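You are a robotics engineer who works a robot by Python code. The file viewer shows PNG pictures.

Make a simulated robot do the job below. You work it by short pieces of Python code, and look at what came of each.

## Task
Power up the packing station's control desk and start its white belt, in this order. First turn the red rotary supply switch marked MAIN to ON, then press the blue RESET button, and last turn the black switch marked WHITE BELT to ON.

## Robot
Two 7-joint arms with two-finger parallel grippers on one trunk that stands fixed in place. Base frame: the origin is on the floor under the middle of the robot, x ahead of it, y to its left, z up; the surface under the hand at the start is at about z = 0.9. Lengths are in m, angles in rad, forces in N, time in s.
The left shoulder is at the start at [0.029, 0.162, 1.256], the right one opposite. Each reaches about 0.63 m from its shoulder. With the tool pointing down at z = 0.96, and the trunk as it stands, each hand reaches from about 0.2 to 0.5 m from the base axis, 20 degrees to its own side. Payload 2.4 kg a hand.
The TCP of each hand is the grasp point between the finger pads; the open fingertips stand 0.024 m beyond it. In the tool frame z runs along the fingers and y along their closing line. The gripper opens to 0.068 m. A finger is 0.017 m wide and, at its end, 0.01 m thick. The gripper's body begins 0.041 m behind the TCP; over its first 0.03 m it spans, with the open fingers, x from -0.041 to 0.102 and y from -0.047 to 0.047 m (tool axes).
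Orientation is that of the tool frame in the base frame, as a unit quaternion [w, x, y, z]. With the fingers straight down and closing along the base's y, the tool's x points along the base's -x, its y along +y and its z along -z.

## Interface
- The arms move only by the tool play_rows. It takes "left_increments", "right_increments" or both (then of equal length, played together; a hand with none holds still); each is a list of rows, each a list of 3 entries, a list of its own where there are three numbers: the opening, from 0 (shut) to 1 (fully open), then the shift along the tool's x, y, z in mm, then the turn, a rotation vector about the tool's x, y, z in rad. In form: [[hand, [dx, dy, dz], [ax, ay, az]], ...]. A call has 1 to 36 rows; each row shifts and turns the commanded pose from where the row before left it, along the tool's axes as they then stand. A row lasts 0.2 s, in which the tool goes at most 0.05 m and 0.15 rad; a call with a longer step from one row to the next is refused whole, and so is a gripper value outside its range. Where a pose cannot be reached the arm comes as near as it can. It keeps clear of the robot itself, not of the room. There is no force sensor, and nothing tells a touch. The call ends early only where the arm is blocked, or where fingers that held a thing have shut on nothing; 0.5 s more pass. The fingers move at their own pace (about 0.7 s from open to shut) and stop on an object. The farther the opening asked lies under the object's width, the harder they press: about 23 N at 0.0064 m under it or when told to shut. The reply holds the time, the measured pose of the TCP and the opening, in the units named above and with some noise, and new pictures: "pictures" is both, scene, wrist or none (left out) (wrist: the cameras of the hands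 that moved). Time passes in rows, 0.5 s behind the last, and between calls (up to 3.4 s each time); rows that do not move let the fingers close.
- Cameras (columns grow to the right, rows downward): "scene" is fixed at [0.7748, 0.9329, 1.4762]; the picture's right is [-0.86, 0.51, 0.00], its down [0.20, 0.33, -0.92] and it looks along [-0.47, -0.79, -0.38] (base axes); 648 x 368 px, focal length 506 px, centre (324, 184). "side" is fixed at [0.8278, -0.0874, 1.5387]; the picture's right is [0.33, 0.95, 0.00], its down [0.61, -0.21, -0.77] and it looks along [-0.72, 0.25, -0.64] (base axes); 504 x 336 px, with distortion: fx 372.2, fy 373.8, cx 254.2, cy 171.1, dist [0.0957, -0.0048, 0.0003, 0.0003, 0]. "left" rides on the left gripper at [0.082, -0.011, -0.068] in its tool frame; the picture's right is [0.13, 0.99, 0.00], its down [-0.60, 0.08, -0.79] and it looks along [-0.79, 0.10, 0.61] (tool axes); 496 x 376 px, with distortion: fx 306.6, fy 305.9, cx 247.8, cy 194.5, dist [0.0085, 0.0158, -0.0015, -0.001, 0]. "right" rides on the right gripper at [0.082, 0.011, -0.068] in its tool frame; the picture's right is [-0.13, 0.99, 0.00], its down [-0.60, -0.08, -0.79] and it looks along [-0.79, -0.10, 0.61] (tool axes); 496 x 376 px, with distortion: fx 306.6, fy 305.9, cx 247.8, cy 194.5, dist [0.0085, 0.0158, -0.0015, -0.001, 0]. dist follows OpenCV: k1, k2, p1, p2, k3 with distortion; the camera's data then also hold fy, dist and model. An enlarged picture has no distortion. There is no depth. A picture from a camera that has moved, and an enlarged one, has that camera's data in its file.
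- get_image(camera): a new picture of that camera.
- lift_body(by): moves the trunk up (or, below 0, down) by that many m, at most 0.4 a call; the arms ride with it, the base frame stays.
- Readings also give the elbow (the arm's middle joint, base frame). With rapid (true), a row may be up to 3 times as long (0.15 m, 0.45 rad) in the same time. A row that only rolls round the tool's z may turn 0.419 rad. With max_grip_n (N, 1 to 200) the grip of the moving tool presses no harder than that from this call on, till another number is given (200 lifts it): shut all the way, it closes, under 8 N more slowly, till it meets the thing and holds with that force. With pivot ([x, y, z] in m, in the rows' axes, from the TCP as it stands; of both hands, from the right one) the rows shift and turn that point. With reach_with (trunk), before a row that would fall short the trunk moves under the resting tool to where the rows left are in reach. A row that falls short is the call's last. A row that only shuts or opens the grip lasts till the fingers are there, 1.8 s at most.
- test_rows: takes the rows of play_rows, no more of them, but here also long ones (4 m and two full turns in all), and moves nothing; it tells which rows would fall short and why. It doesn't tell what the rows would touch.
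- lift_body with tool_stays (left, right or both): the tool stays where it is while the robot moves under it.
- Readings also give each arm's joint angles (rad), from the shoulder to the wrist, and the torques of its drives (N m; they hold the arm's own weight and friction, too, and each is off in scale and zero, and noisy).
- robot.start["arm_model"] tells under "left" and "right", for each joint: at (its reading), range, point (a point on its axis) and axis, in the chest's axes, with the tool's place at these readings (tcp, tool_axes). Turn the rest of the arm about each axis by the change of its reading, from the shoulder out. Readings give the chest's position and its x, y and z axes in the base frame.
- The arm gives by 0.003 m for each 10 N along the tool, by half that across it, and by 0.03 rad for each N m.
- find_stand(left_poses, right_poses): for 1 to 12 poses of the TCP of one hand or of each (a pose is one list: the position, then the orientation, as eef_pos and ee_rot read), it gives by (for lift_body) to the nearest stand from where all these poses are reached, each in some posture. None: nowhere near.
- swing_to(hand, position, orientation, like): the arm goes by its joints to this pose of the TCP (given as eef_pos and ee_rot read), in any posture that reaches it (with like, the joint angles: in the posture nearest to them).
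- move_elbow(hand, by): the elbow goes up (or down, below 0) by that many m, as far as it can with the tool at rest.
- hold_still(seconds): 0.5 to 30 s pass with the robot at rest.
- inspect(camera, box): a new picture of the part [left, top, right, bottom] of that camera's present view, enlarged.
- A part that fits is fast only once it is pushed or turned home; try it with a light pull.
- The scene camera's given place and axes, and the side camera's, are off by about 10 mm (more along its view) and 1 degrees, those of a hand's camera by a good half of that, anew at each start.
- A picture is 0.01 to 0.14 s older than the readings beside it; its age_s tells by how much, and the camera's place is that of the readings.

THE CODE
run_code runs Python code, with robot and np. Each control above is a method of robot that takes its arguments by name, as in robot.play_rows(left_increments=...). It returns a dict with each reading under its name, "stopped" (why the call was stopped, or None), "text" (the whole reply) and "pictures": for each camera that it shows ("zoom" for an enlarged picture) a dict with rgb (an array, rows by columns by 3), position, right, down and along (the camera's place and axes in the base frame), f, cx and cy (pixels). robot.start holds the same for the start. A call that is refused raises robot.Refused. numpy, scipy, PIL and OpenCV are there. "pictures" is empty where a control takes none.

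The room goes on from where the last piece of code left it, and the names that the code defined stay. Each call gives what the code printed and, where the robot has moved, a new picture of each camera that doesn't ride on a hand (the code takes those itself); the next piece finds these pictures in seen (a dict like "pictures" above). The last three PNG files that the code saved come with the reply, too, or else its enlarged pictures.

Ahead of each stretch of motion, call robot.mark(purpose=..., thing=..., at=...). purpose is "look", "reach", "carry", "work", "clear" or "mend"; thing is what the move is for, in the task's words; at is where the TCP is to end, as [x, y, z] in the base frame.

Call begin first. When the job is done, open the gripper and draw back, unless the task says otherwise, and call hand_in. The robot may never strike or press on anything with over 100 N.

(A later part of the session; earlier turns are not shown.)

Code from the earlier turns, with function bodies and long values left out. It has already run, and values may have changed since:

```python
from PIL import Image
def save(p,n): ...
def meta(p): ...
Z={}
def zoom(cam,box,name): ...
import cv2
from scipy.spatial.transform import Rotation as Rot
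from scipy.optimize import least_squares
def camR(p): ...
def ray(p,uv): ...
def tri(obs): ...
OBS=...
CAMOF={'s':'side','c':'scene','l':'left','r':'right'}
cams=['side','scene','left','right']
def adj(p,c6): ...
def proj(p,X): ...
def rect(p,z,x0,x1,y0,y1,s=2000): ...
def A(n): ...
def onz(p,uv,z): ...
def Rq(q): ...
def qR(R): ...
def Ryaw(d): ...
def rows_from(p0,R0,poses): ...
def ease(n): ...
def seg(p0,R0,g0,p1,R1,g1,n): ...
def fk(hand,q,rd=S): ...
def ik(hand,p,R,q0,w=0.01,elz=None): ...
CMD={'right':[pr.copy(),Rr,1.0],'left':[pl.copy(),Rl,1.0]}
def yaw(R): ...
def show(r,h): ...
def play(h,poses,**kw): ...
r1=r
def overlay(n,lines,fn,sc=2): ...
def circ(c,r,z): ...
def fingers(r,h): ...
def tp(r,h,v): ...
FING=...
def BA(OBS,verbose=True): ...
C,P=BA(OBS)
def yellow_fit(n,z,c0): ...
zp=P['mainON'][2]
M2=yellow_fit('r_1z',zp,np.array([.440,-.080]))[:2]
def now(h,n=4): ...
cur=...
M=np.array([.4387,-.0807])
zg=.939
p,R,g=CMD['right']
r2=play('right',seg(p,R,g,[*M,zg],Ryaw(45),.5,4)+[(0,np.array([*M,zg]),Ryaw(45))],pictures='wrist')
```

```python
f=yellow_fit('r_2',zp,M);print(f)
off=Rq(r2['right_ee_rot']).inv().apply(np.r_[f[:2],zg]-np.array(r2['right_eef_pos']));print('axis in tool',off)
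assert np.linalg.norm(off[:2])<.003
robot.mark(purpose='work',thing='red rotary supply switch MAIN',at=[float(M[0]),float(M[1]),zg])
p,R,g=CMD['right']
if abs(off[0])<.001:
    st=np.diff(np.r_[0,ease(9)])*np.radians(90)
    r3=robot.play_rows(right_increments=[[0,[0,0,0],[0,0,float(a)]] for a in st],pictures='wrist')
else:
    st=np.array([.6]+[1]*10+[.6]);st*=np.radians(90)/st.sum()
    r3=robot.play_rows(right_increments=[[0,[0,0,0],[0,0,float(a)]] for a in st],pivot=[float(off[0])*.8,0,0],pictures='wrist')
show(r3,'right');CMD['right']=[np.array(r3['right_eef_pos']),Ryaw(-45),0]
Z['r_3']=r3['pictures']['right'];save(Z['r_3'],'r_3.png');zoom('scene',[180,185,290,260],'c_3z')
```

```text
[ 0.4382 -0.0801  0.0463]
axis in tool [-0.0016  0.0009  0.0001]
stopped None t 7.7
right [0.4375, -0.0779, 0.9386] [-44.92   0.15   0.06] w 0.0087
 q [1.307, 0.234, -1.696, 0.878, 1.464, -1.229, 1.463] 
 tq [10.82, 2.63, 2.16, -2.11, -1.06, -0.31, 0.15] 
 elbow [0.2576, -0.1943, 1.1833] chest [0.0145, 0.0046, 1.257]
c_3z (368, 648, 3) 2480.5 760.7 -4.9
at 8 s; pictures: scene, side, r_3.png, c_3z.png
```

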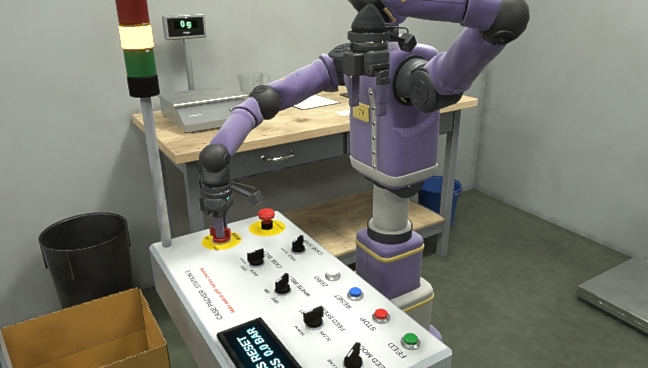

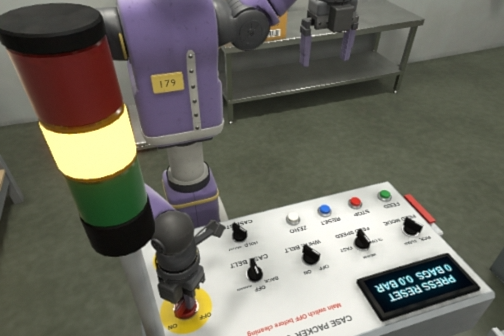

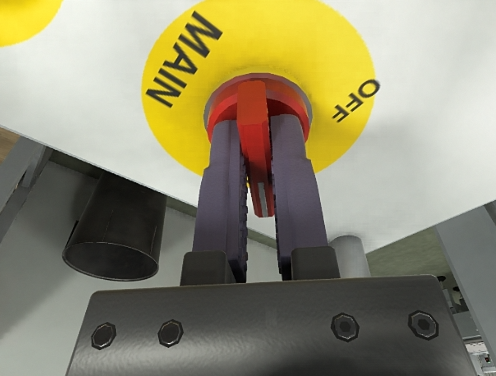

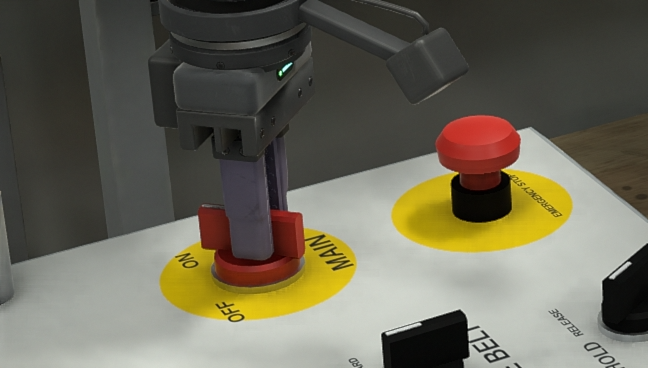

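```python
def bez(ctrl,R0,R1,g0,g1,n,gs=None):
    ctrl=np.array(ctrl,float);t=np.linspace(0,1,400);from scipy.special import comb
    k=len(ctrl)-1;Pn=sum(comb(k,i)*((1-t)**(k-i)*t**i)[:,None]*ctrl[i] for i in range(k+1))
    L=np.r_[0,np.cumsum(np.linalg.norm(np.diff(Pn,axis=0),axis=1))];L/=L[-1];rv=(R0.inv()*R1).as_rotvec()
    return [(g0+(g1-g0)*(s if gs is None else gs(s)),np.array([np.interp(s,L,Pn[:,j]) for j in range(3)]),R0*Rot.from_rotvec(rv*s)) for s in ease(n)]
p,R,g=CMD['right'];end=[.37,-.13,1.10]
ps=[(.5,p,R)]+bez([p,p+[0,0,.12],end],R,R,.5,1,6,gs=lambda s:min(1,s*2))
print(robot.test_rows(right_increments=rows_from(p,R,ps))['text'])
robot.mark(purpose='clear',thing='red rotary supply switch MAIN',at=end)
r4=play('right',ps,pictures='none');show(r4,'left')
zoom('side',[140,260,254,336],'s_main4')
# plan for the left arm
B=P['reset'][:2].copy();print('B',P['reset'])
ql=np.array(r4['left_joint angles'])
for yw in (0,30):
  for elz in (1.16,1.2,1.23):
    q,e=ik('left',np.array([*B,1.0]),Ryaw(yw),np.array([.7,1.15,-.8,1.92,1.2,-1.6,1.0]),w=1e-3,elz=elz);print(yw,elz,q.round(2),e)
    for s in (.2,.4,.6,.8,.9):
        a,b,pts=fk('left',ql+(q-ql)*s);print('   ',s,a.round(3),yaw(b),pts[3].round(3))
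```

```text
every row is in reach
stopped None t 10.7
right [0.372, -0.1323, 1.1001] [-45.03  -0.04  -0.11] w 0.0678
 q [1.688, 0.738, -1.627, 1.737, 1.625, -1.557, 1.778] 
 tq [8.01, -1.4, 4.07, -0.09, 0.04, 0.05, 0.08] 
 elbow [0.2216, -0.3025, 1.2689] chest [0.0153, 0.0008, 1.2561]
stopped None t 10.7
left [0.2654, 0.2384, 1.2772] [ 0.11  0.11 -0.11] w 0.068
 q [-0.086, 2.21, 0.557, 1.913, 2.3, -1.667, 0.606] 
 tq [2.5, 4.42, 2.01, -1.4, -0.01, -0.06, -0.01] 
 elbow [0.0736, 0.3459, 1.4055] chest [0.0153, 0.0008, 1.2561]
s_main4 (332, 504, 3) 1669.2 504.9 -391.6
B [0.3025 0.2704 0.9129]
0 1.16 [ 0.51  1.11 -0.59  1.92  1.16 -1.64  0.57] 5.544343433598254e-07
    0.2 [0.268 0.301 1.238] [ 8.59 -2.2  -1.2 ] [0.055 0.377 1.361]
    0.4 [0.269 0.338 1.178] [13.2  -1.59 -2.02] [0.05  0.396 1.309]
    0.6 [0.274 0.344 1.112] [13.23  0.05 -2.14] [0.057 0.401 1.254]
    0.8 [0.285 0.32  1.049] [ 8.66  1.03 -1.53] [0.076 0.392 1.203]
    0.9 [0.293 0.298 1.022] [ 4.79  0.83 -0.91] [0.089 0.383 1.18 ]
0 1.2 [ 0.89  1.24 -1.09  1.92  1.29 -1.45  0.64] 5.581776700839227e-07
    0.2 [0.265 0.305 1.238] [11.7  -2.56 -2.16] [0.048 0.376 1.366]
    0.4 [0.265 0.342 1.177] [17.76 -1.72 -4.01] [0.04  0.395 1.318]
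    0.6 [0.271 0.344 1.108] [17.53  0.2  -4.56] [0.05  0.402 1.27 ]
    0.8 [0.285 0.316 1.046] [11.29  1.14 -3.42] [0.076 0.397 1.228]
    0.9 [0.293 0.294 1.021] [ 6.21  0.84 -2.06] [0.093 0.39  1.212]
0 1.23 [ 1.35  1.27 -1.64  1.92  1.38 -1.3   0.68] 1.0388726854100017e-06
    0.2 [0.262 0.312 1.237] [14.86 -2.95 -3.89] [0.038 0.376 1.366]
    0.4 [0.261 0.346 1.17 ] [22.02 -1.48 -7.61] [0.029 0.395 1.316]
    0.6 [0.27  0.338 1.097] [20.9   0.93 -8.96] [0.044 0.402 1.269]
    0.8 [0.286 0.304 1.038] [12.81  1.53 -6.83] [0.078 0.397 1.238]
    0.9 [0.294 0.285 1.017] [ 6.85  0.94 -4.08] [0.1   0.391 1.231]
30 1.16 [ 0.51  1.11 -0.59  1.92  1.16 -1.64  1.1 ] 3.8968171618938017e-07
    0.2 [0.268 0.301 1.238] [14.59 -2.06 -1.42] [0.055 0.377 1.361]
    0.4 [0.269 0.338 1.178] [25.2  -1.13 -2.31] [0.05  0.396 1.309]
    0.6 [0.274 0.344 1.112] [31.22  0.71 -2.02] [0.057 0.401 1.254]
    0.8 [0.285 0.32  1.049] [32.66  1.57 -0.98] [0.076 0.392 1.203]
    0.9 [0.293 0.298 1.022] [31.8   1.16 -0.43] [0.089 0.383 1.18 ]
30 1.2 [ 0.89  1.24 -1.09  1.92  1.29 -1.45  1.17] 5.524857809264964e-07
    0.2 [0.265 0.305 1.238] [17.7  -2.32 -2.41] [0.048 0.376 1.366]
    0.4 [0.265 0.342 1.177] [29.73 -0.85 -4.28] [0.04  0.395 1.318]
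    0.6 [0.271 0.344 1.108] [35.47  1.6  -4.27] [0.05  0.402 1.27 ]
    0.8 [0.285 0.316 1.046] [35.27  2.43 -2.66] [0.076 0.397 1.228]
    0.9 [0.293 0.294 1.021] [33.2   1.68 -1.45] [0.093 0.39  1.212]
30 1.23 [ 1.35  1.27 -1.64  1.92  1.38 -1.3   1.2 ] 1.0572896251495034e-06
    0.2 [0.262 0.312 1.237] [20.85 -2.53 -4.18] [0.038 0.376 1.366]
    0.4 [0.261 0.346 1.17 ] [33.91  0.13 -7.75] [0.029 0.395 1.316]
    0.6 [0.27  0.338 1.097] [38.71  3.64 -8.24] [0.044 0.402 1.269]
    0.8 [0.286 0.304 1.038] [36.69  4.17 -5.62] [0.078 0.397 1.238]
    0.9 [0.294 0.285 1.017] [33.8   2.69 -3.21] [0.1   0.391 1.231]
at 11 s; pictures: scene, side, s_main4.png
```

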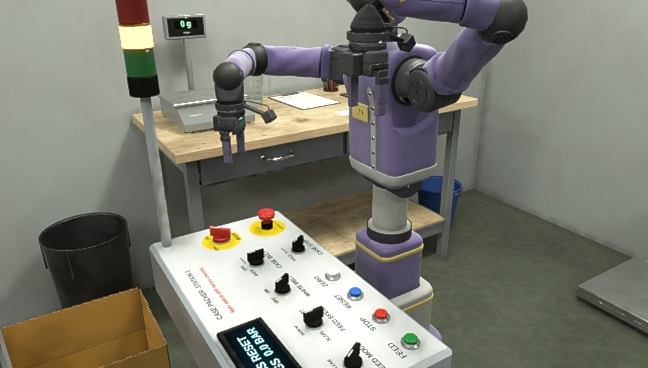

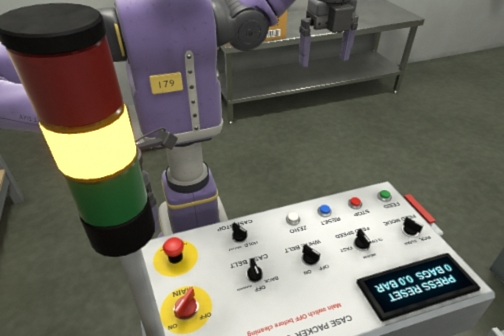

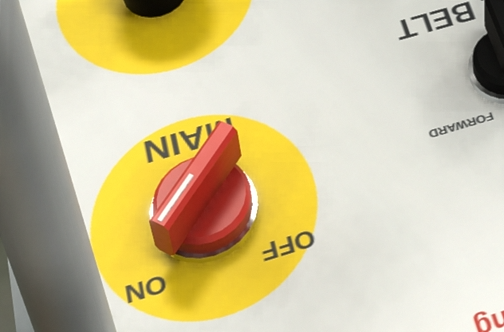

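```python
T=np.array([.292,.264,1.05])
q,e=ik('left',T,Ryaw(30),np.array([.7,1.15,-.8,1.92,1.2,-1.6,1.0]),w=1e-3,elz=1.205);print(q,e)
robot.mark(purpose='reach',thing='blue RESET button',at=[float(B[0]),float(B[1]),0.937])
r5=robot.swing_to(hand='left',position=T.tolist(),orientation=[float(x) for x in qR(Ryaw(30))],like=q.tolist());show(r5,'left')
CMD['left']=[T.copy(),Ryaw(30),1.0]
Z['l_5']=robot.get_image(camera='left')['pictures']['left'];save(Z['l_5'],'l_5.png')
zoom('left',[40,0,340,225],'l_5z')
```

```text
[ 0.8162  1.2683 -0.8292  2.0509  1.368  -1.6445  1.2149] 2.4437901629391667e-07
stopped None t 13.7
left [0.2922, 0.2662, 1.0509] [30.27  0.25 -0.05] w 0.068
 q [0.812, 1.29, -0.826, 2.077, 1.379, -1.635, 1.229] 
 tq [3.2, 3.82, 2.67, 0.77, 0.03, 0.0, -0.05] 
 elbow [0.0997, 0.3851, 1.2077] chest [0.0156, 0.0012, 1.2558]
l_5z (375, 496, 3) 510.1 342.5 321.9
at 14 s; pictures: scene, side, l_5.png, l_5z.png
```

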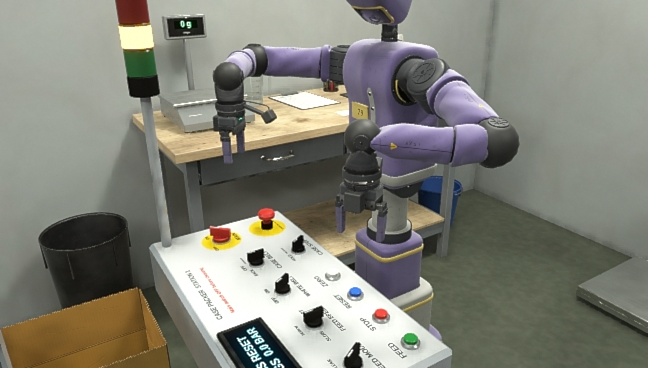

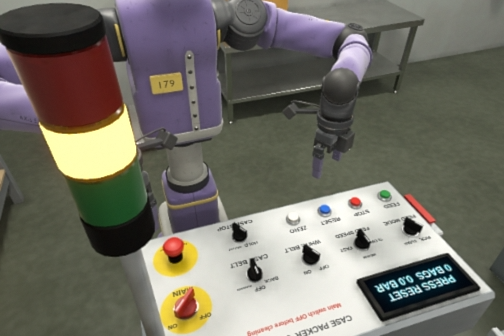

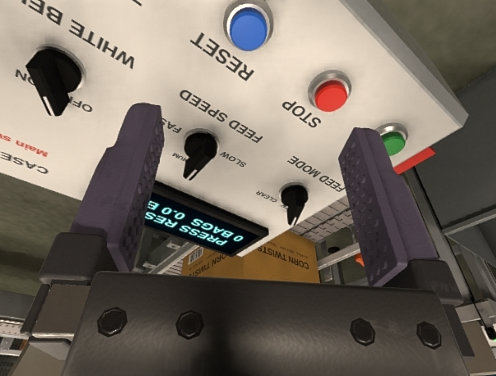

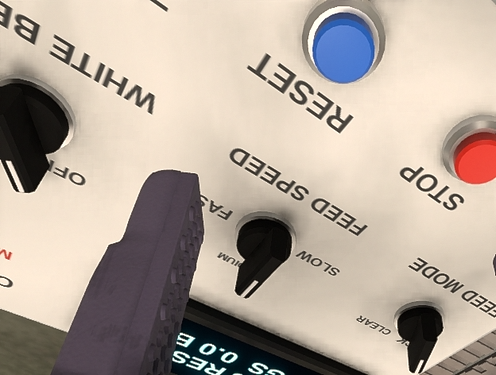

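```python
OBS['reset'].append(('l_5z',(343,55)));OBS['stop'].append(('l_5',(331,97.5)))
OBS['wb_o'].append(('l_5z',(20,191)));OBS['wb_i'].append(('l_5z',(7,161)))
OBS['fs_o'].append(('l_5z',(246,297)));OBS['fs_i'].append(('l_5z',(254,281)))
FING+=[('l_5',r5,'left',.007,0,.024,(160,106),(353,128),(1.2,4)),('l_5',r5,'left',-.007,0,.024,(163.5,136),(338,158),(1.2,4))]
C,P=BA(OBS)
B=P['reset'][:2].copy()
zoom('scene',[290,180,450,310],'c_5z')
zb=P['reset'][2]
ls=fingers(r5,'left')+[(circ(B,.011,zb),(255,255,0)),(circ(B,.015,.9),(255,0,255))]
overlay('l_5',ls,'ov.png');overlay('c_5z',ls,'ov2.png');overlay('c_wb',ls[-2:]+[(circ(B,.011,zb-.007),(255,0,0))],'ov3.png');
```

```text
cost 17.86019692510799 69
[[ 0.001   0.0006  0.0028 -0.0009  0.0037 -0.0041]
 [-0.0053  0.004  -0.0024 -0.0011  0.0124  0.0146]
 [-0.0017  0.002   0.0055  0.0021 -0.0053 -0.0041]
 [-0.0023  0.0001  0.0022  0.0025 -0.0031 -0.0052]]
main_o [ 0.4568 -0.0621  0.9338] [0.0008 0.0008 0.0011]
main_i [ 0.4411 -0.0778  0.9336] [0.0008 0.0008 0.0011]
wb_o [0.431  0.19   0.9343] [0.001  0.0008 0.0011]
wb_i [0.4174 0.1822 0.9344] [0.0009 0.0008 0.0012]
reset [0.3049 0.2711 0.9152] [0.001  0.001  0.0016]
zero [0.3045 0.1904 0.9146] [0.0011 0.0012 0.0016]
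stop [0.3045 0.3502 0.9146] [0.0011 0.0012 0.0016]
cb_o [0.4326 0.0592 0.9342] [0.0008 0.0009 0.0011]
cb_i [0.4173 0.0602 0.9334] [0.0008 0.0009 0.0011]
fs_o [0.4332 0.3016 0.9346] [0.0012 0.001  0.0012]
fs_i [0.4177 0.3005 0.9349] [0.0012 0.001  0.0013]
mainON [ 0.4642 -0.1093  0.9007] [0.0008 0.0009 0.0011]
wbON [0.4409 0.1625 0.9009] [0.001  0.0009 0.0011]
c_5z (368, 648, 3) 1431.1 193.8 11.3
at 14 s; pictures: ov.png, ov2.png, ov3.png
```

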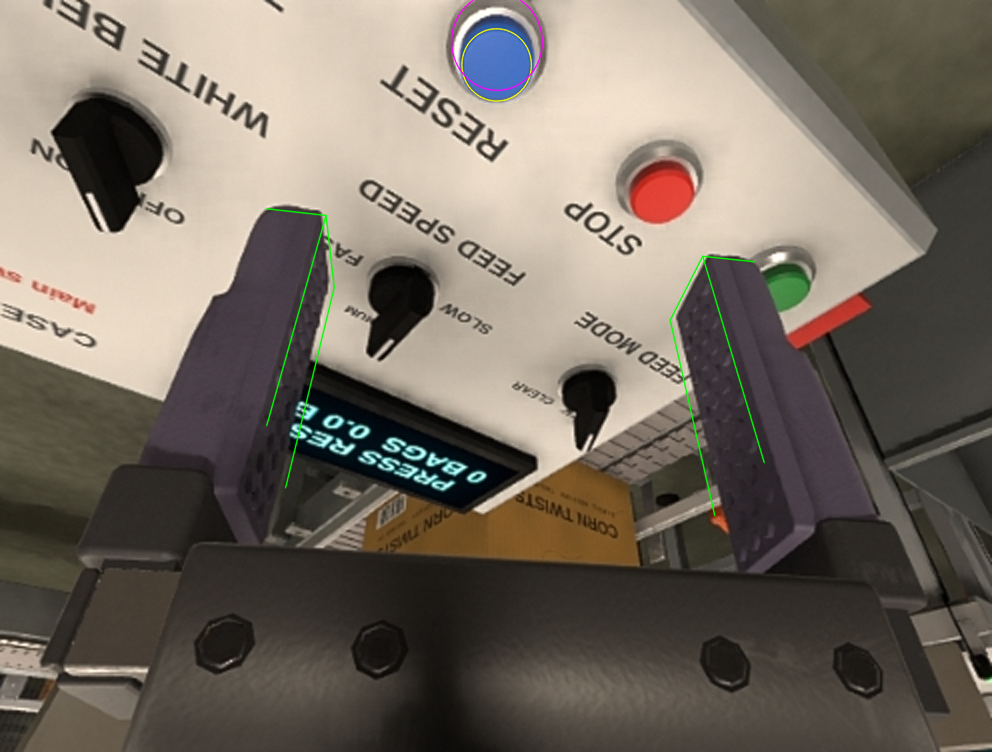

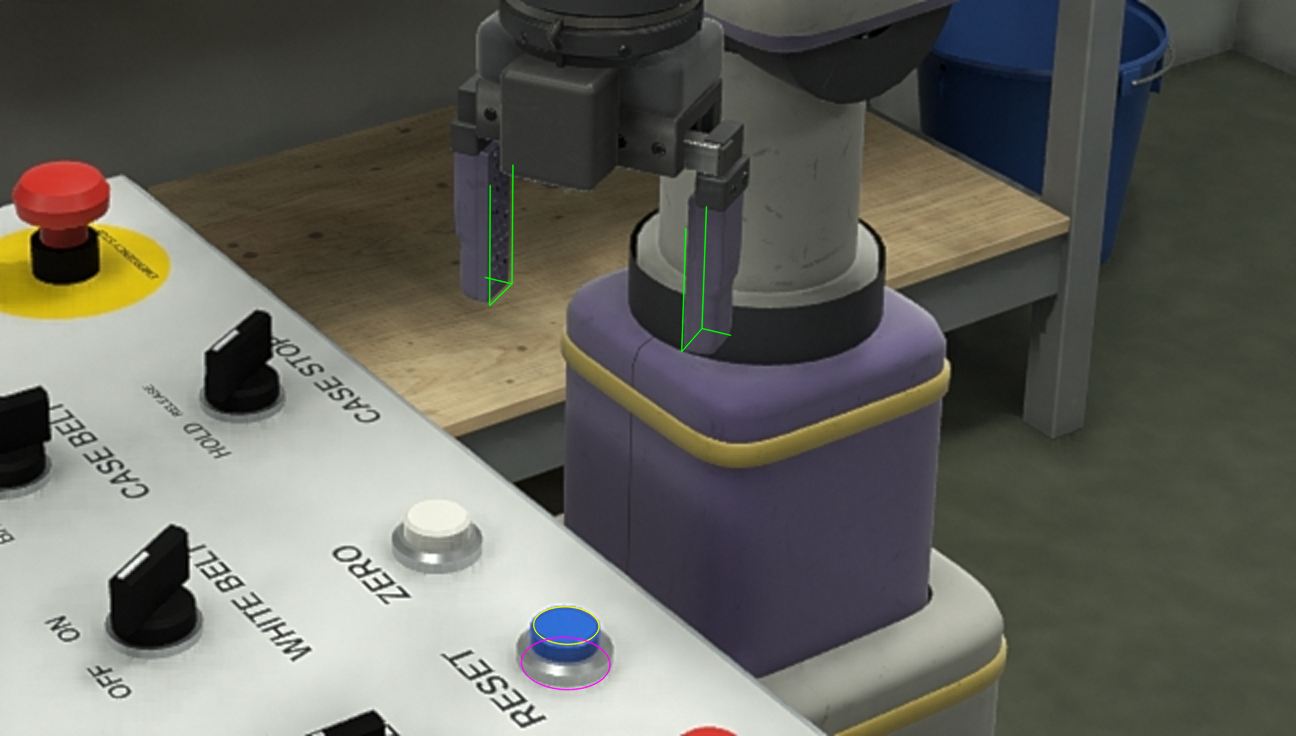

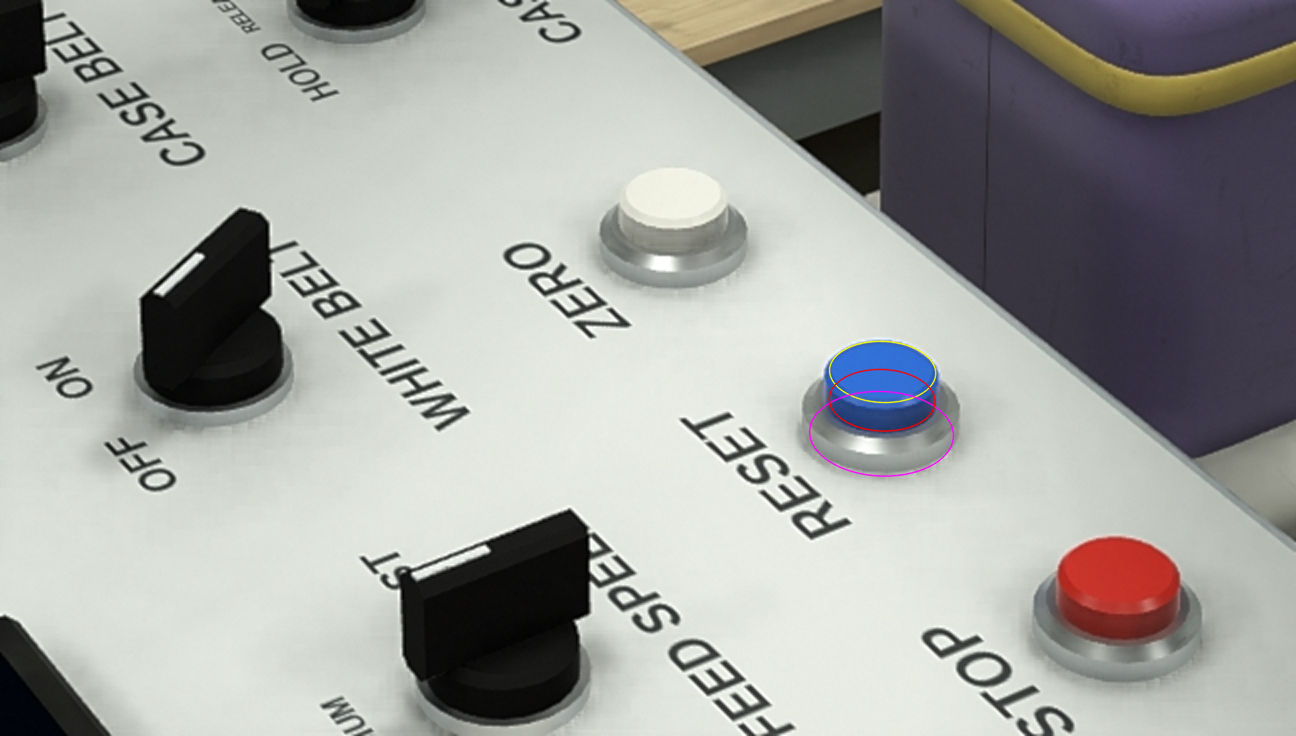

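```python
B=np.array([.3046,.2707]);W=np.array([.4142,.1803])
CMD['left'][0]=(T+np.array(r5['left_eef_pos']))/2
p,R,g=CMD['left']
ps=bez([p,[*B,1.0],[*B,.950]],R,R,1,0,5,gs=lambda s:min(1,s*4))
pp=seg([*B,.95],R,0,[*B,.9315],R,0,3)
nx=bez([[*B,.9315],[*B,1.03],[W[0]-.01,W[1]+.005,.995]],R,R,0,.6,7)
nx+=seg(nx[-1][1],R,.6,[*W,.94],R,.5,4)+seg([*W,.94],R,0,[*W,.94],Ryaw(-31),0,6)+seg([*W,.94],Ryaw(-31),1,[.35,.22,1.1],Ryaw(-31),1,6)
t=robot.test_rows(left_increments=rows_from(p,R,ps+pp+nx))['text'];print(t)
assert 'every row is in reach' in t
r6=play('left',ps,pictures='wrist');save(r6['pictures']['left'],'l_6.png')
assert r6['stopped'] is None and r6['left_width']<.004 and np.linalg.norm(np.array(r6['left_eef_pos'][:2])-B)<.003
robot.mark(purpose='work',thing='blue RESET button',at=[float(B[0]),float(B[1]),0.9315])
r7=play('left',pp,pictures='wrist');save(r7['pictures']['left'],'l_7.png')
zoom('scene',[300,245,410,320],'c_7z')
```

```text
every row is in reach
stopped None t 15.2
left [0.3062, 0.2689, 0.95] [30.27  0.08  0.14] w 0.0
 q [0.646, 1.138, -0.942, 1.829, 1.147, -1.398, 1.131] 
 tq [3.41, 4.58, 2.43, 0.97, -0.05, 0.0, -0.04] 
 elbow [0.1122, 0.3712, 1.166] chest [0.0158, 0.0011, 1.2558]
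stopped None t 16.2
left [0.304, 0.2684, 0.9337] [30.13 -0.03  0.11] w 0.0
 q [0.618, 1.112, -0.956, 1.785, 1.115, -1.354, 1.117] 
 tq [2.69, 3.2, 1.37, 0.86, 0.15, -0.15, -0.02] 
 elbow [0.11, 0.3651, 1.1602] chest [0.0153, 0.0005, 1.2559]
c_7z (368, 648, 3) 2480.5 171.9 -299.3
at 16 s; pictures: scene, side, l_6.png, l_7.png, c_7z.png
```

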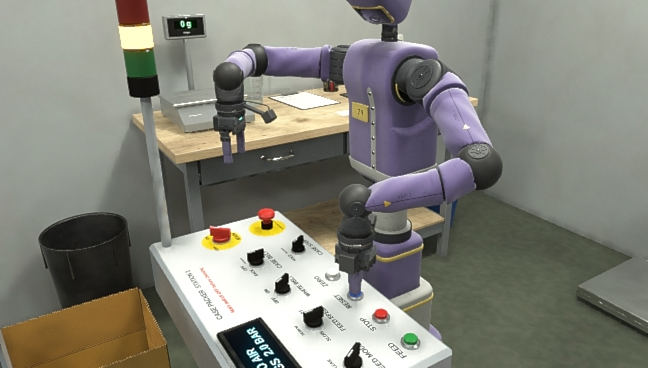

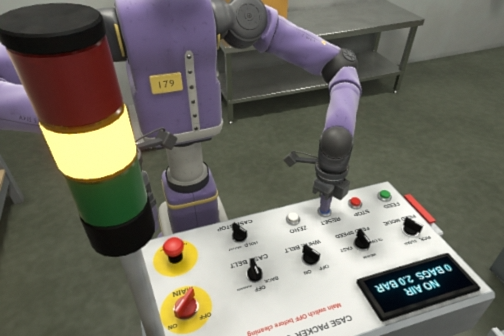

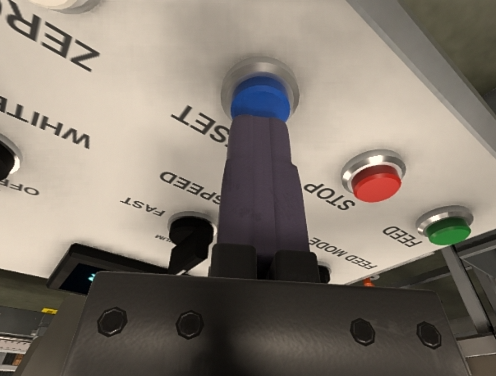

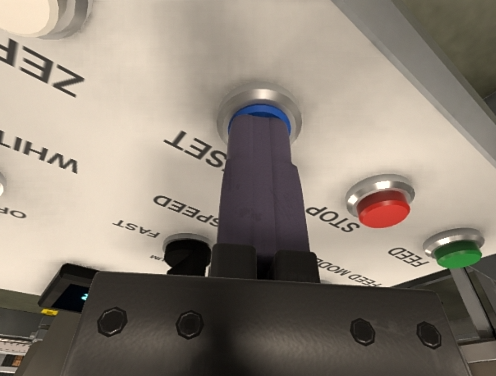

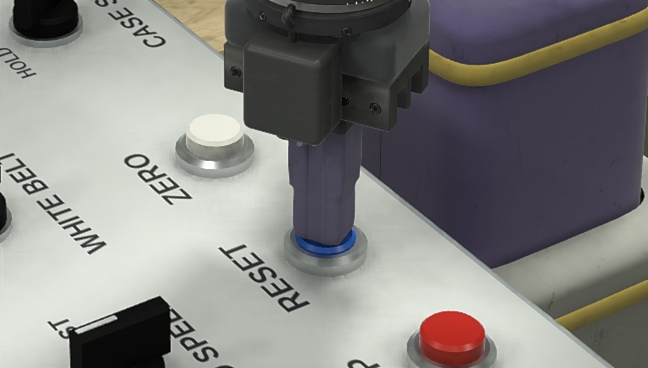

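```python
p,R,g=CMD['left'];CMD['left'][0]=p=p+[0,-.001,0]
robot.mark(purpose='reach',thing='black switch WHITE BELT',at=[float(W[0]),float(W[1]),0.9395])
r8=play('left',bez([p,p+[0,0,.075],[W[0]-.025,W[1]+.02,1.025],[*W,.985]],R,R,0,.55,8,gs=lambda s:float(np.clip((s-.15)*2,0,1))),pictures='none')
Z['l_8']=robot.get_image(camera='left')['pictures']['left'];save(Z['l_8'],'l_8.png')
zoom('left',[148,0,348,150],'l_8z')
z=robot.inspect(camera='side',box=[350,240,494,336])['pictures']['zoom'];Image.fromarray(z['rgb'][::-1,::-1].astype(np.uint8)).save('disp.png')
```

```text
stopped None t 18.5
left [0.4148, 0.1795, 0.9849] [30.13  0.19  0.17] w 0.037
 q [1.009, 0.6, -0.986, 1.34, 1.045, -1.648, 1.098] 
 tq [5.7, 1.73, 2.29, 1.5, 0.01, -0.01, -0.01] 
 elbow [0.2103, 0.2797, 1.1491] chest [0.0158, 0.0001, 1.2563]
l_8z (375, 496, 3) 761.7 247.1 480.8
at 19 s; pictures: scene, side, l_8.png, l_8z.png, disp.png
```

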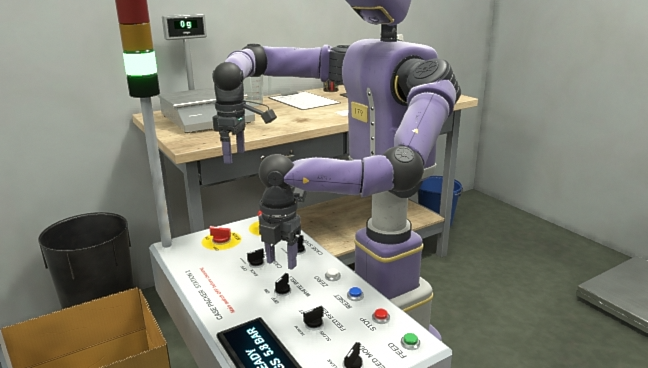

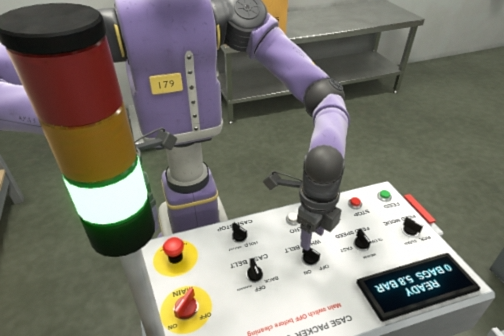

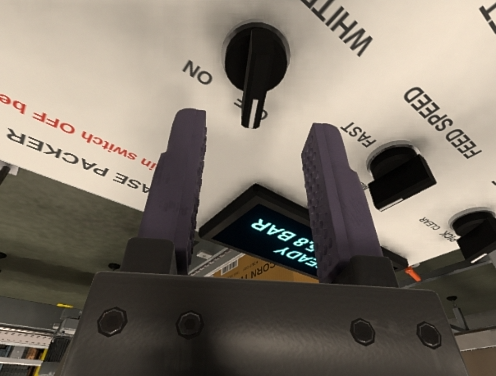

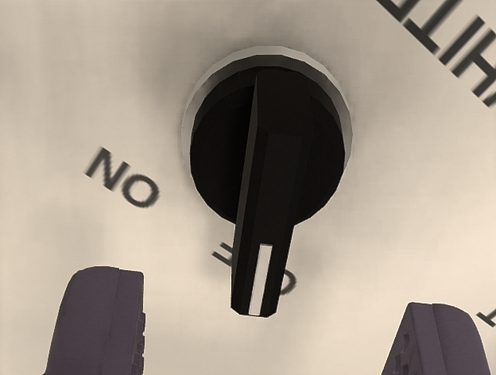

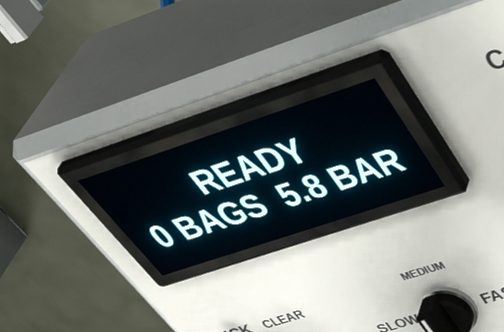

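```python
OBS['wb_o'].append(('l_8z',(254,315)));OBS['wb_i'].append(('l_8z',(266,244)));OBS['wbON'].append(('l_8z',(123,179)))
FING+=[('l_8',r8,'left',.007,0,.024,(206,111),(313,123),(1.0,4)),('l_8',r8,'left',-.007,0,.024,(205,143),(301.5,153),(1.2,4))]
C,P=BA(OBS)
d=P['wb_o']-P['wb_i'];print('angle',np.degrees(np.arctan2(d[1],d[0])))
zt=P['wb_o'][2]
a=onz(A('l_8z'),(254,316),zt);b=onz(A('l_8z'),(284,134),zt);print(a,b,(a+b)/2,np.degrees(np.arctan2(*(a-b)[[1,0]])))
W2=((a+b)/2)[:2]
ls=[(circ(W2,.0165,.9005),(255,0,255)),(circ(W2,.0145,.912),(0,255,255))]
overlay('l_8z',ls+fingers(r8,'left'),'ov.png');overlay('c_wb',ls,'ov2.png');overlay('s_wb',ls,'ov3.png');
```

```text
cost 20.5337221893901 79
[[ 0.0009  0.0006  0.0034 -0.0012  0.004  -0.0037]
 [-0.0057  0.0041 -0.0016 -0.0013  0.0127  0.0153]
 [-0.0023  0.002   0.0058  0.0019 -0.0049 -0.0035]
 [-0.0023  0.0001  0.0024  0.0026 -0.0034 -0.0047]]
main_o [ 0.4568 -0.0621  0.9338] [0.0008 0.0007 0.0011]
main_i [ 0.4412 -0.0778  0.9336] [0.0008 0.0008 0.0011]
wb_o [0.4313 0.1899 0.9344] [0.0008 0.0007 0.0011]
wb_i [0.4175 0.1819 0.9342] [0.0008 0.0007 0.0011]
reset [0.3053 0.2709 0.9152] [0.0009 0.0009 0.0015]
zero [0.3048 0.1903 0.9145] [0.0011 0.0011 0.0015]
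stop [0.3049 0.35   0.9145] [0.001  0.0012 0.0015]
cb_o [0.4327 0.0591 0.9342] [0.0008 0.0008 0.0011]
cb_i [0.4174 0.0601 0.9334] [0.0008 0.0008 0.0011]
fs_o [0.4335 0.3013 0.9346] [0.0011 0.0009 0.0012]
fs_i [0.418  0.3002 0.9349] [0.001  0.0009 0.0013]
mainON [ 0.4642 -0.1092  0.9007] [0.0008 0.0009 0.0011]
wbON [0.4411 0.1624 0.9009] [0.0008 0.0007 0.0011]
angle 29.94213345097513
[0.4316 0.1901 0.9344] [0.3997 0.1714 0.9344] [0.4156 0.1807 0.9344] 30.478786884630015
at 19 s; pictures: ov.png, ov2.png, ov3.png
```

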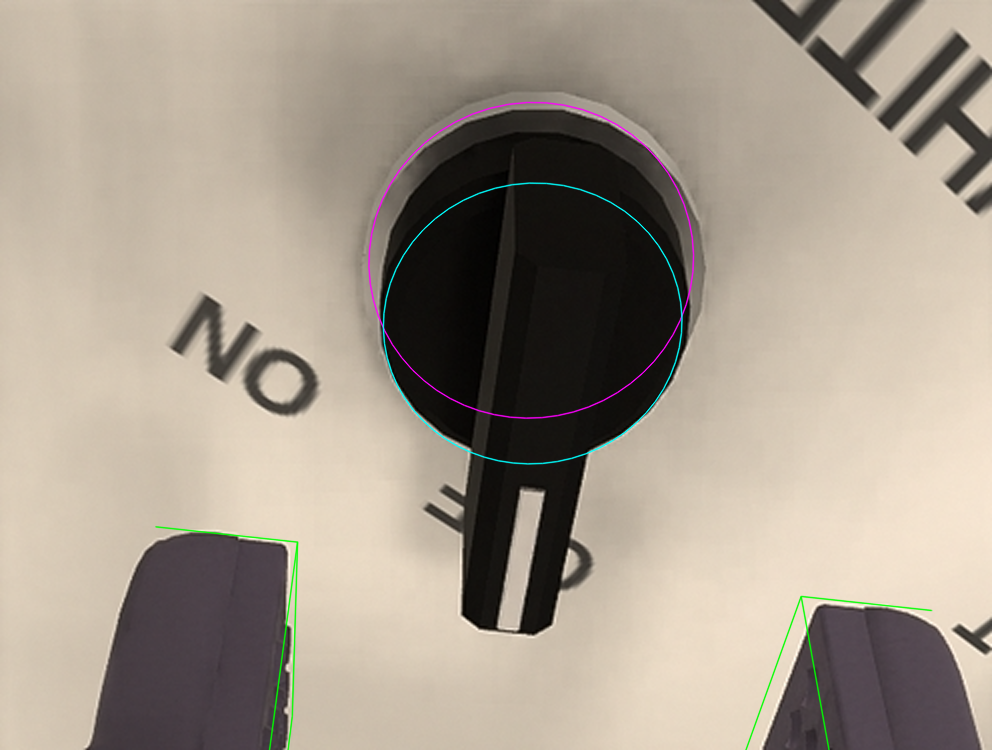

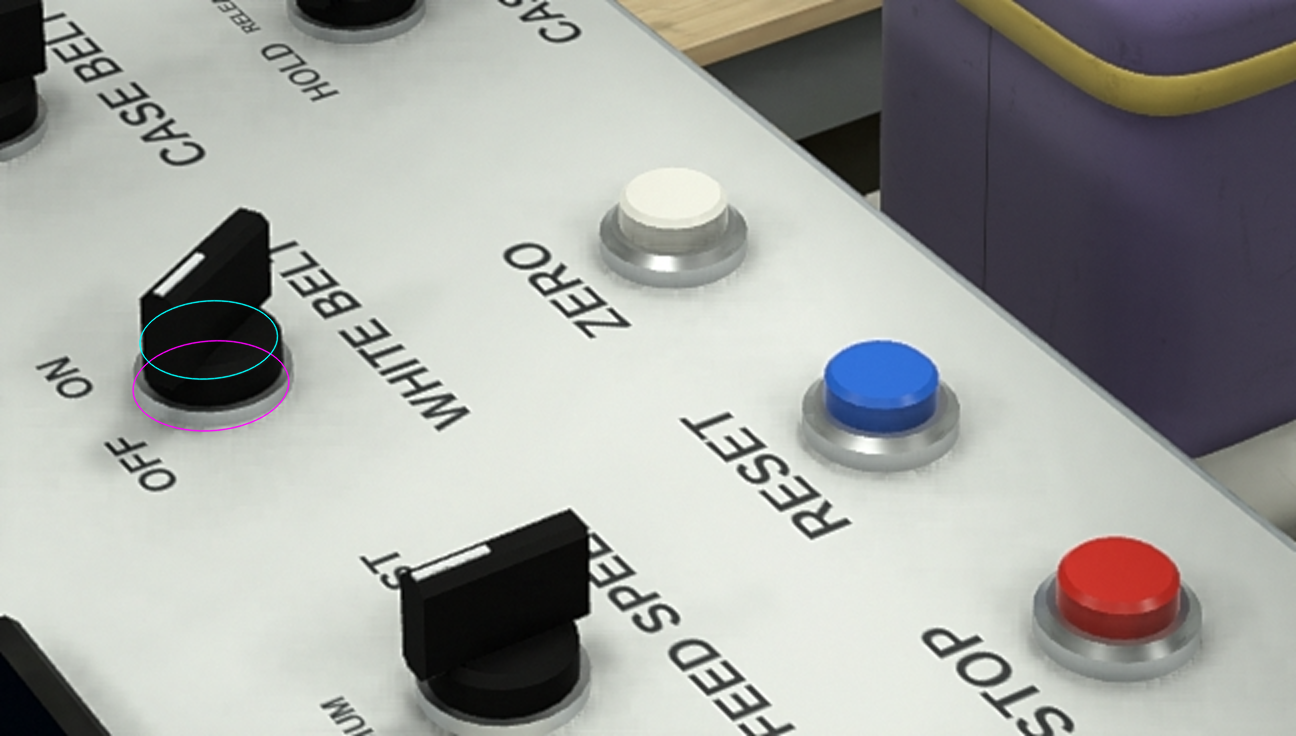

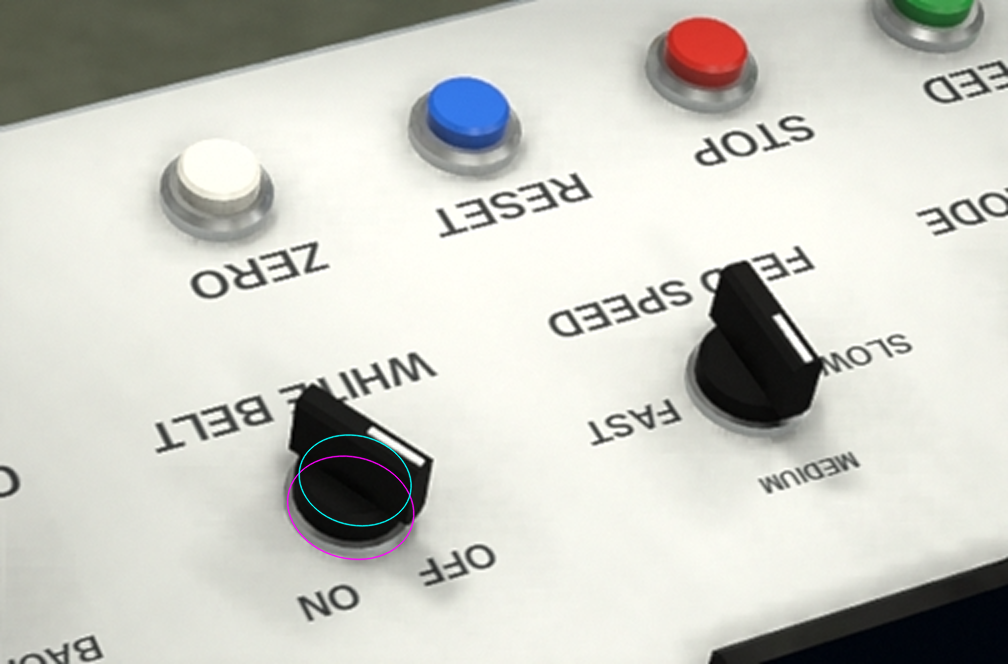

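```python
W=np.array([.415,.1806]);zg=.9395
CMD['left'][0]=(CMD['left'][0]+np.array(r8['left_eef_pos']))/2
p,R,g=CMD['left']
robot.mark(purpose='reach',thing='black switch WHITE BELT',at=[float(W[0]),float(W[1]),zg])
r9=play('left',seg(p,R,g,[*W,zg],R,.5,3)+[(0,np.array([*W,zg]),R)],pictures='wrist')
Z['l_9']=r9['pictures']['left'];save(Z['l_9'],'l_9.png');zoom('scene',[230,235,340,310],'c_9z')
```

```text
stopped None t 20.2
left [0.4138, 0.1785, 0.9374] [30.02  0.06 -0.22] w 0.0093
 q [0.934, 0.559, -1.009, 1.223, 0.993, -1.511, 1.042] 
 tq [5.86, 1.74, 1.88, 1.05, -0.08, -0.35, 0.01] 
 elbow [0.2062, 0.2709, 1.1309] chest [0.0162, -0.0003, 1.2565]
c_9z (368, 648, 3) 2480.5 515.4 -250.2
at 20 s; pictures: scene, side, l_9.png, c_9z.png
```

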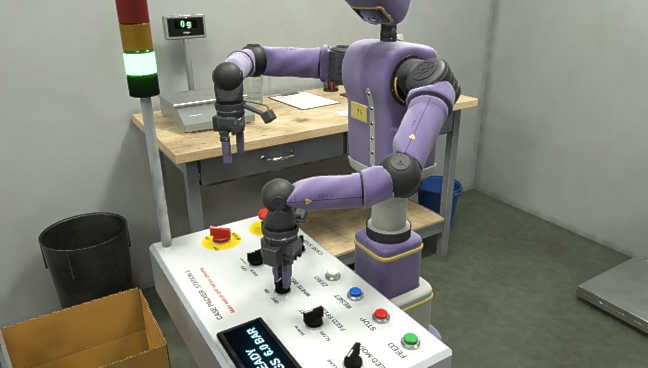

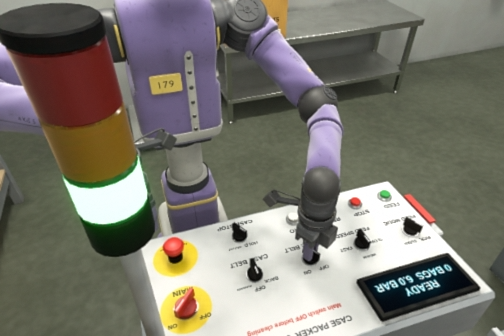

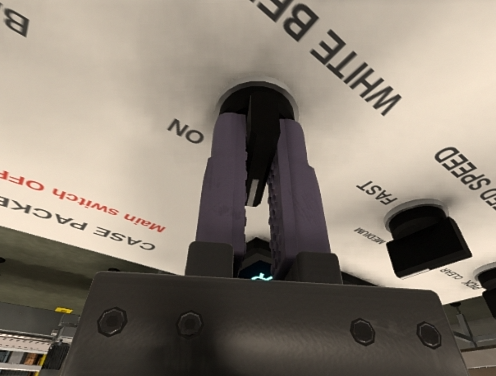

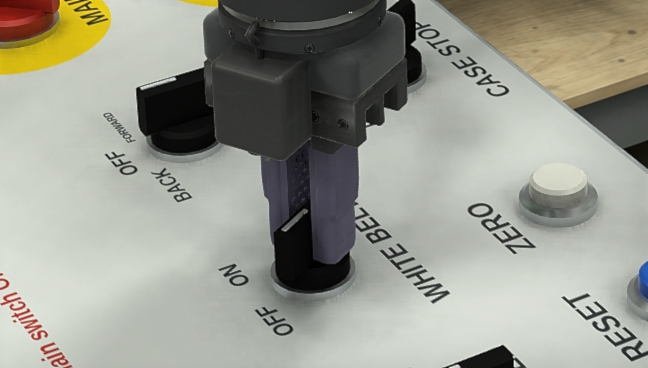

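```python
robot.mark(purpose='work',thing='black switch WHITE BELT',at=[float(W[0]),float(W[1]),zg])
st=np.diff(np.r_[0,ease(7)])*np.radians(60)
r10=robot.play_rows(left_increments=[[0,[0,0,0],[0,0,float(a)]] for a in st],pictures='wrist');show(r10,'left')
CMD['left']=[np.array(r10['left_eef_pos']),Ryaw(-30),0]
save(r10['pictures']['left'],'l_10.png');zoom('scene',[230,235,340,310],'c_10z')
z=robot.inspect(camera='side',box=[350,240,494,336])['pictures']['zoom'];Image.fromarray(z['rgb'][::-1,::-1].astype(np.uint8)).save('disp.png')
```

```text
stopped None t 22.0
left [0.4123, 0.1811, 0.938] [-30.02   0.19  -0.17] w 0.0093
 q [1.018, 0.585, -1.166, 1.204, 1.1, -1.443, 0.024] 
 tq [7.42, 2.5, 3.01, 1.08, -0.39, 0.24, -0.06] 
 elbow [0.2118, 0.2743, 1.1459] chest [0.0158, 0.0001, 1.2546]
c_10z (368, 648, 3) 2480.5 515.4 -250.2
at 22 s; pictures: scene, side, l_10.png, c_10z.png, disp.png
```

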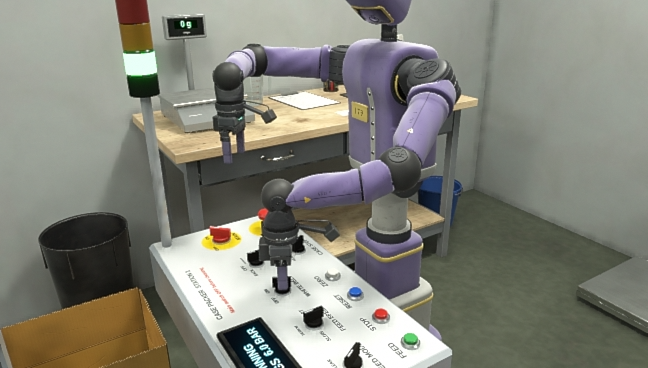

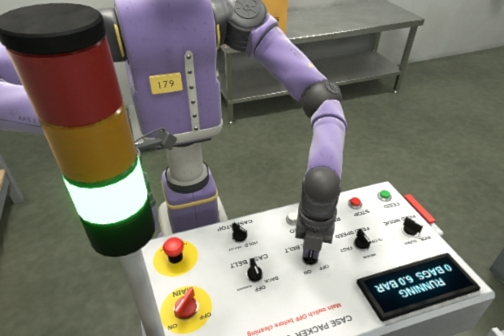

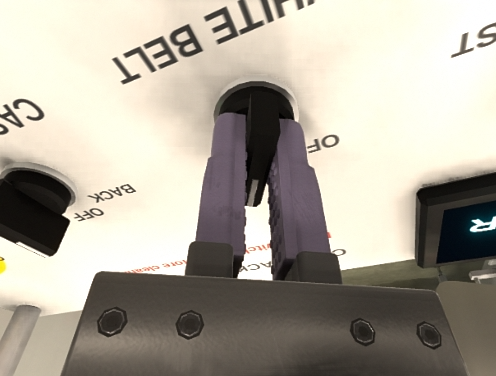

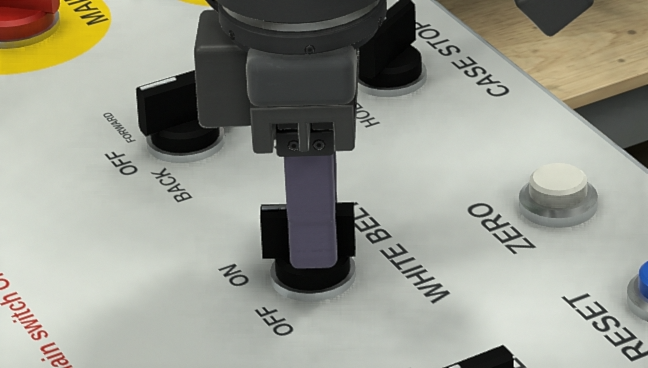

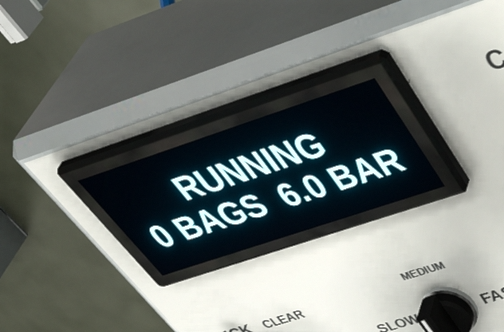

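```python
p,R,g=CMD['left'];end=[.35,.22,1.10]
ps=[(.5,p,R)]+bez([p,p+[0,0,.12],end],R,R,.5,1,6,gs=lambda s:min(1,s*2))
t=robot.test_rows(left_increments=rows_from(p,R,ps))['text'];print(t);assert 'every row is in reach' in t
robot.mark(purpose='clear',thing='black switch WHITE BELT',at=end)
r11=play('left',ps,pictures='wrist');save(r11['pictures']['left'],'l_11.png');show(r11,'right')
zoom('side',[130,170,504,336],'s_end');zoom('side',[270,195,390,280],'s_wb_end')
```

```text
every row is in reach
stopped None t 24.2
left [0.3523, 0.2201, 1.1005] [-30.02   0.19  -0.17] w 0.0676
 q [1.251, 0.986, -1.047, 1.822, 1.431, -1.829, 0.239] 
 tq [5.2, 1.09, 2.57, 0.66, 0.05, -0.12, 0.01] 
 elbow [0.1769, 0.3498, 1.215] chest [0.016, 0.0019, 1.2568]
stopped None t 24.2
right [0.3708, -0.1328, 1.1001] [-44.67  -0.04  -0.11] w 0.0678
 q [1.676, 0.742, -1.611, 1.742, 1.616, -1.566, 1.782] 
 tq [8.69, -0.41, 4.08, 0.25, -0.02, 0.08, 0.13] 
 elbow [0.2239, -0.3049, 1.2693] chest [0.016, 0.0019, 1.2568]
s_end (332, 504, 3) 516.4 170.5 98.9
s_wb_end (332, 504, 3) 1468.9 -43.6 -92.8
at 24 s; pictures: scene, side, l_11.png, s_end.png, s_wb_end.png
```

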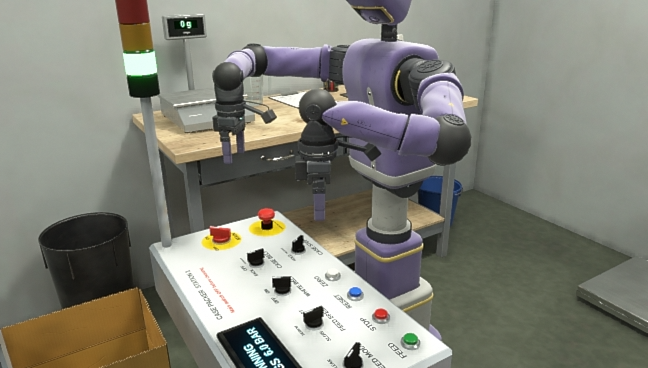

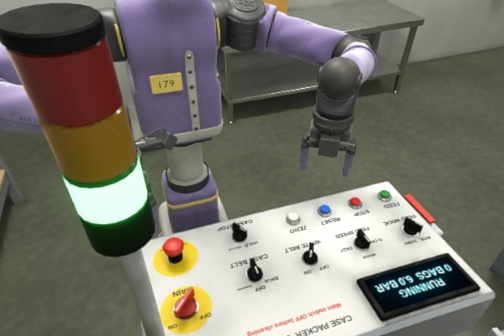

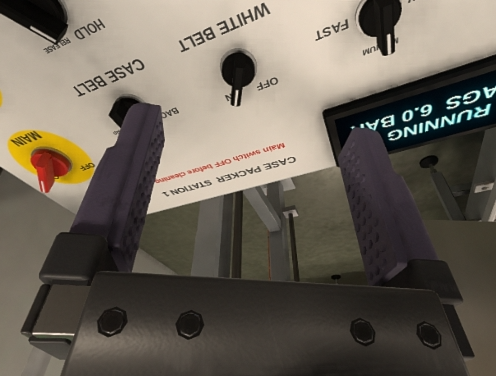

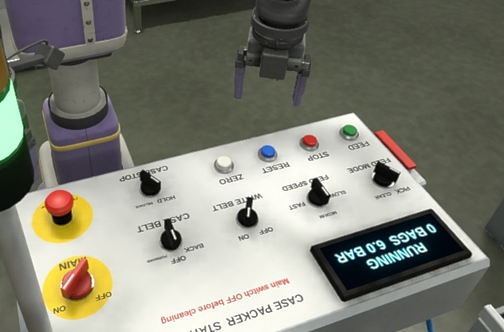

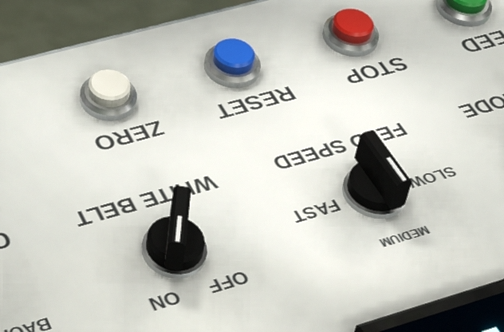

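Request:
hand_in()

```text
Handed in.
```

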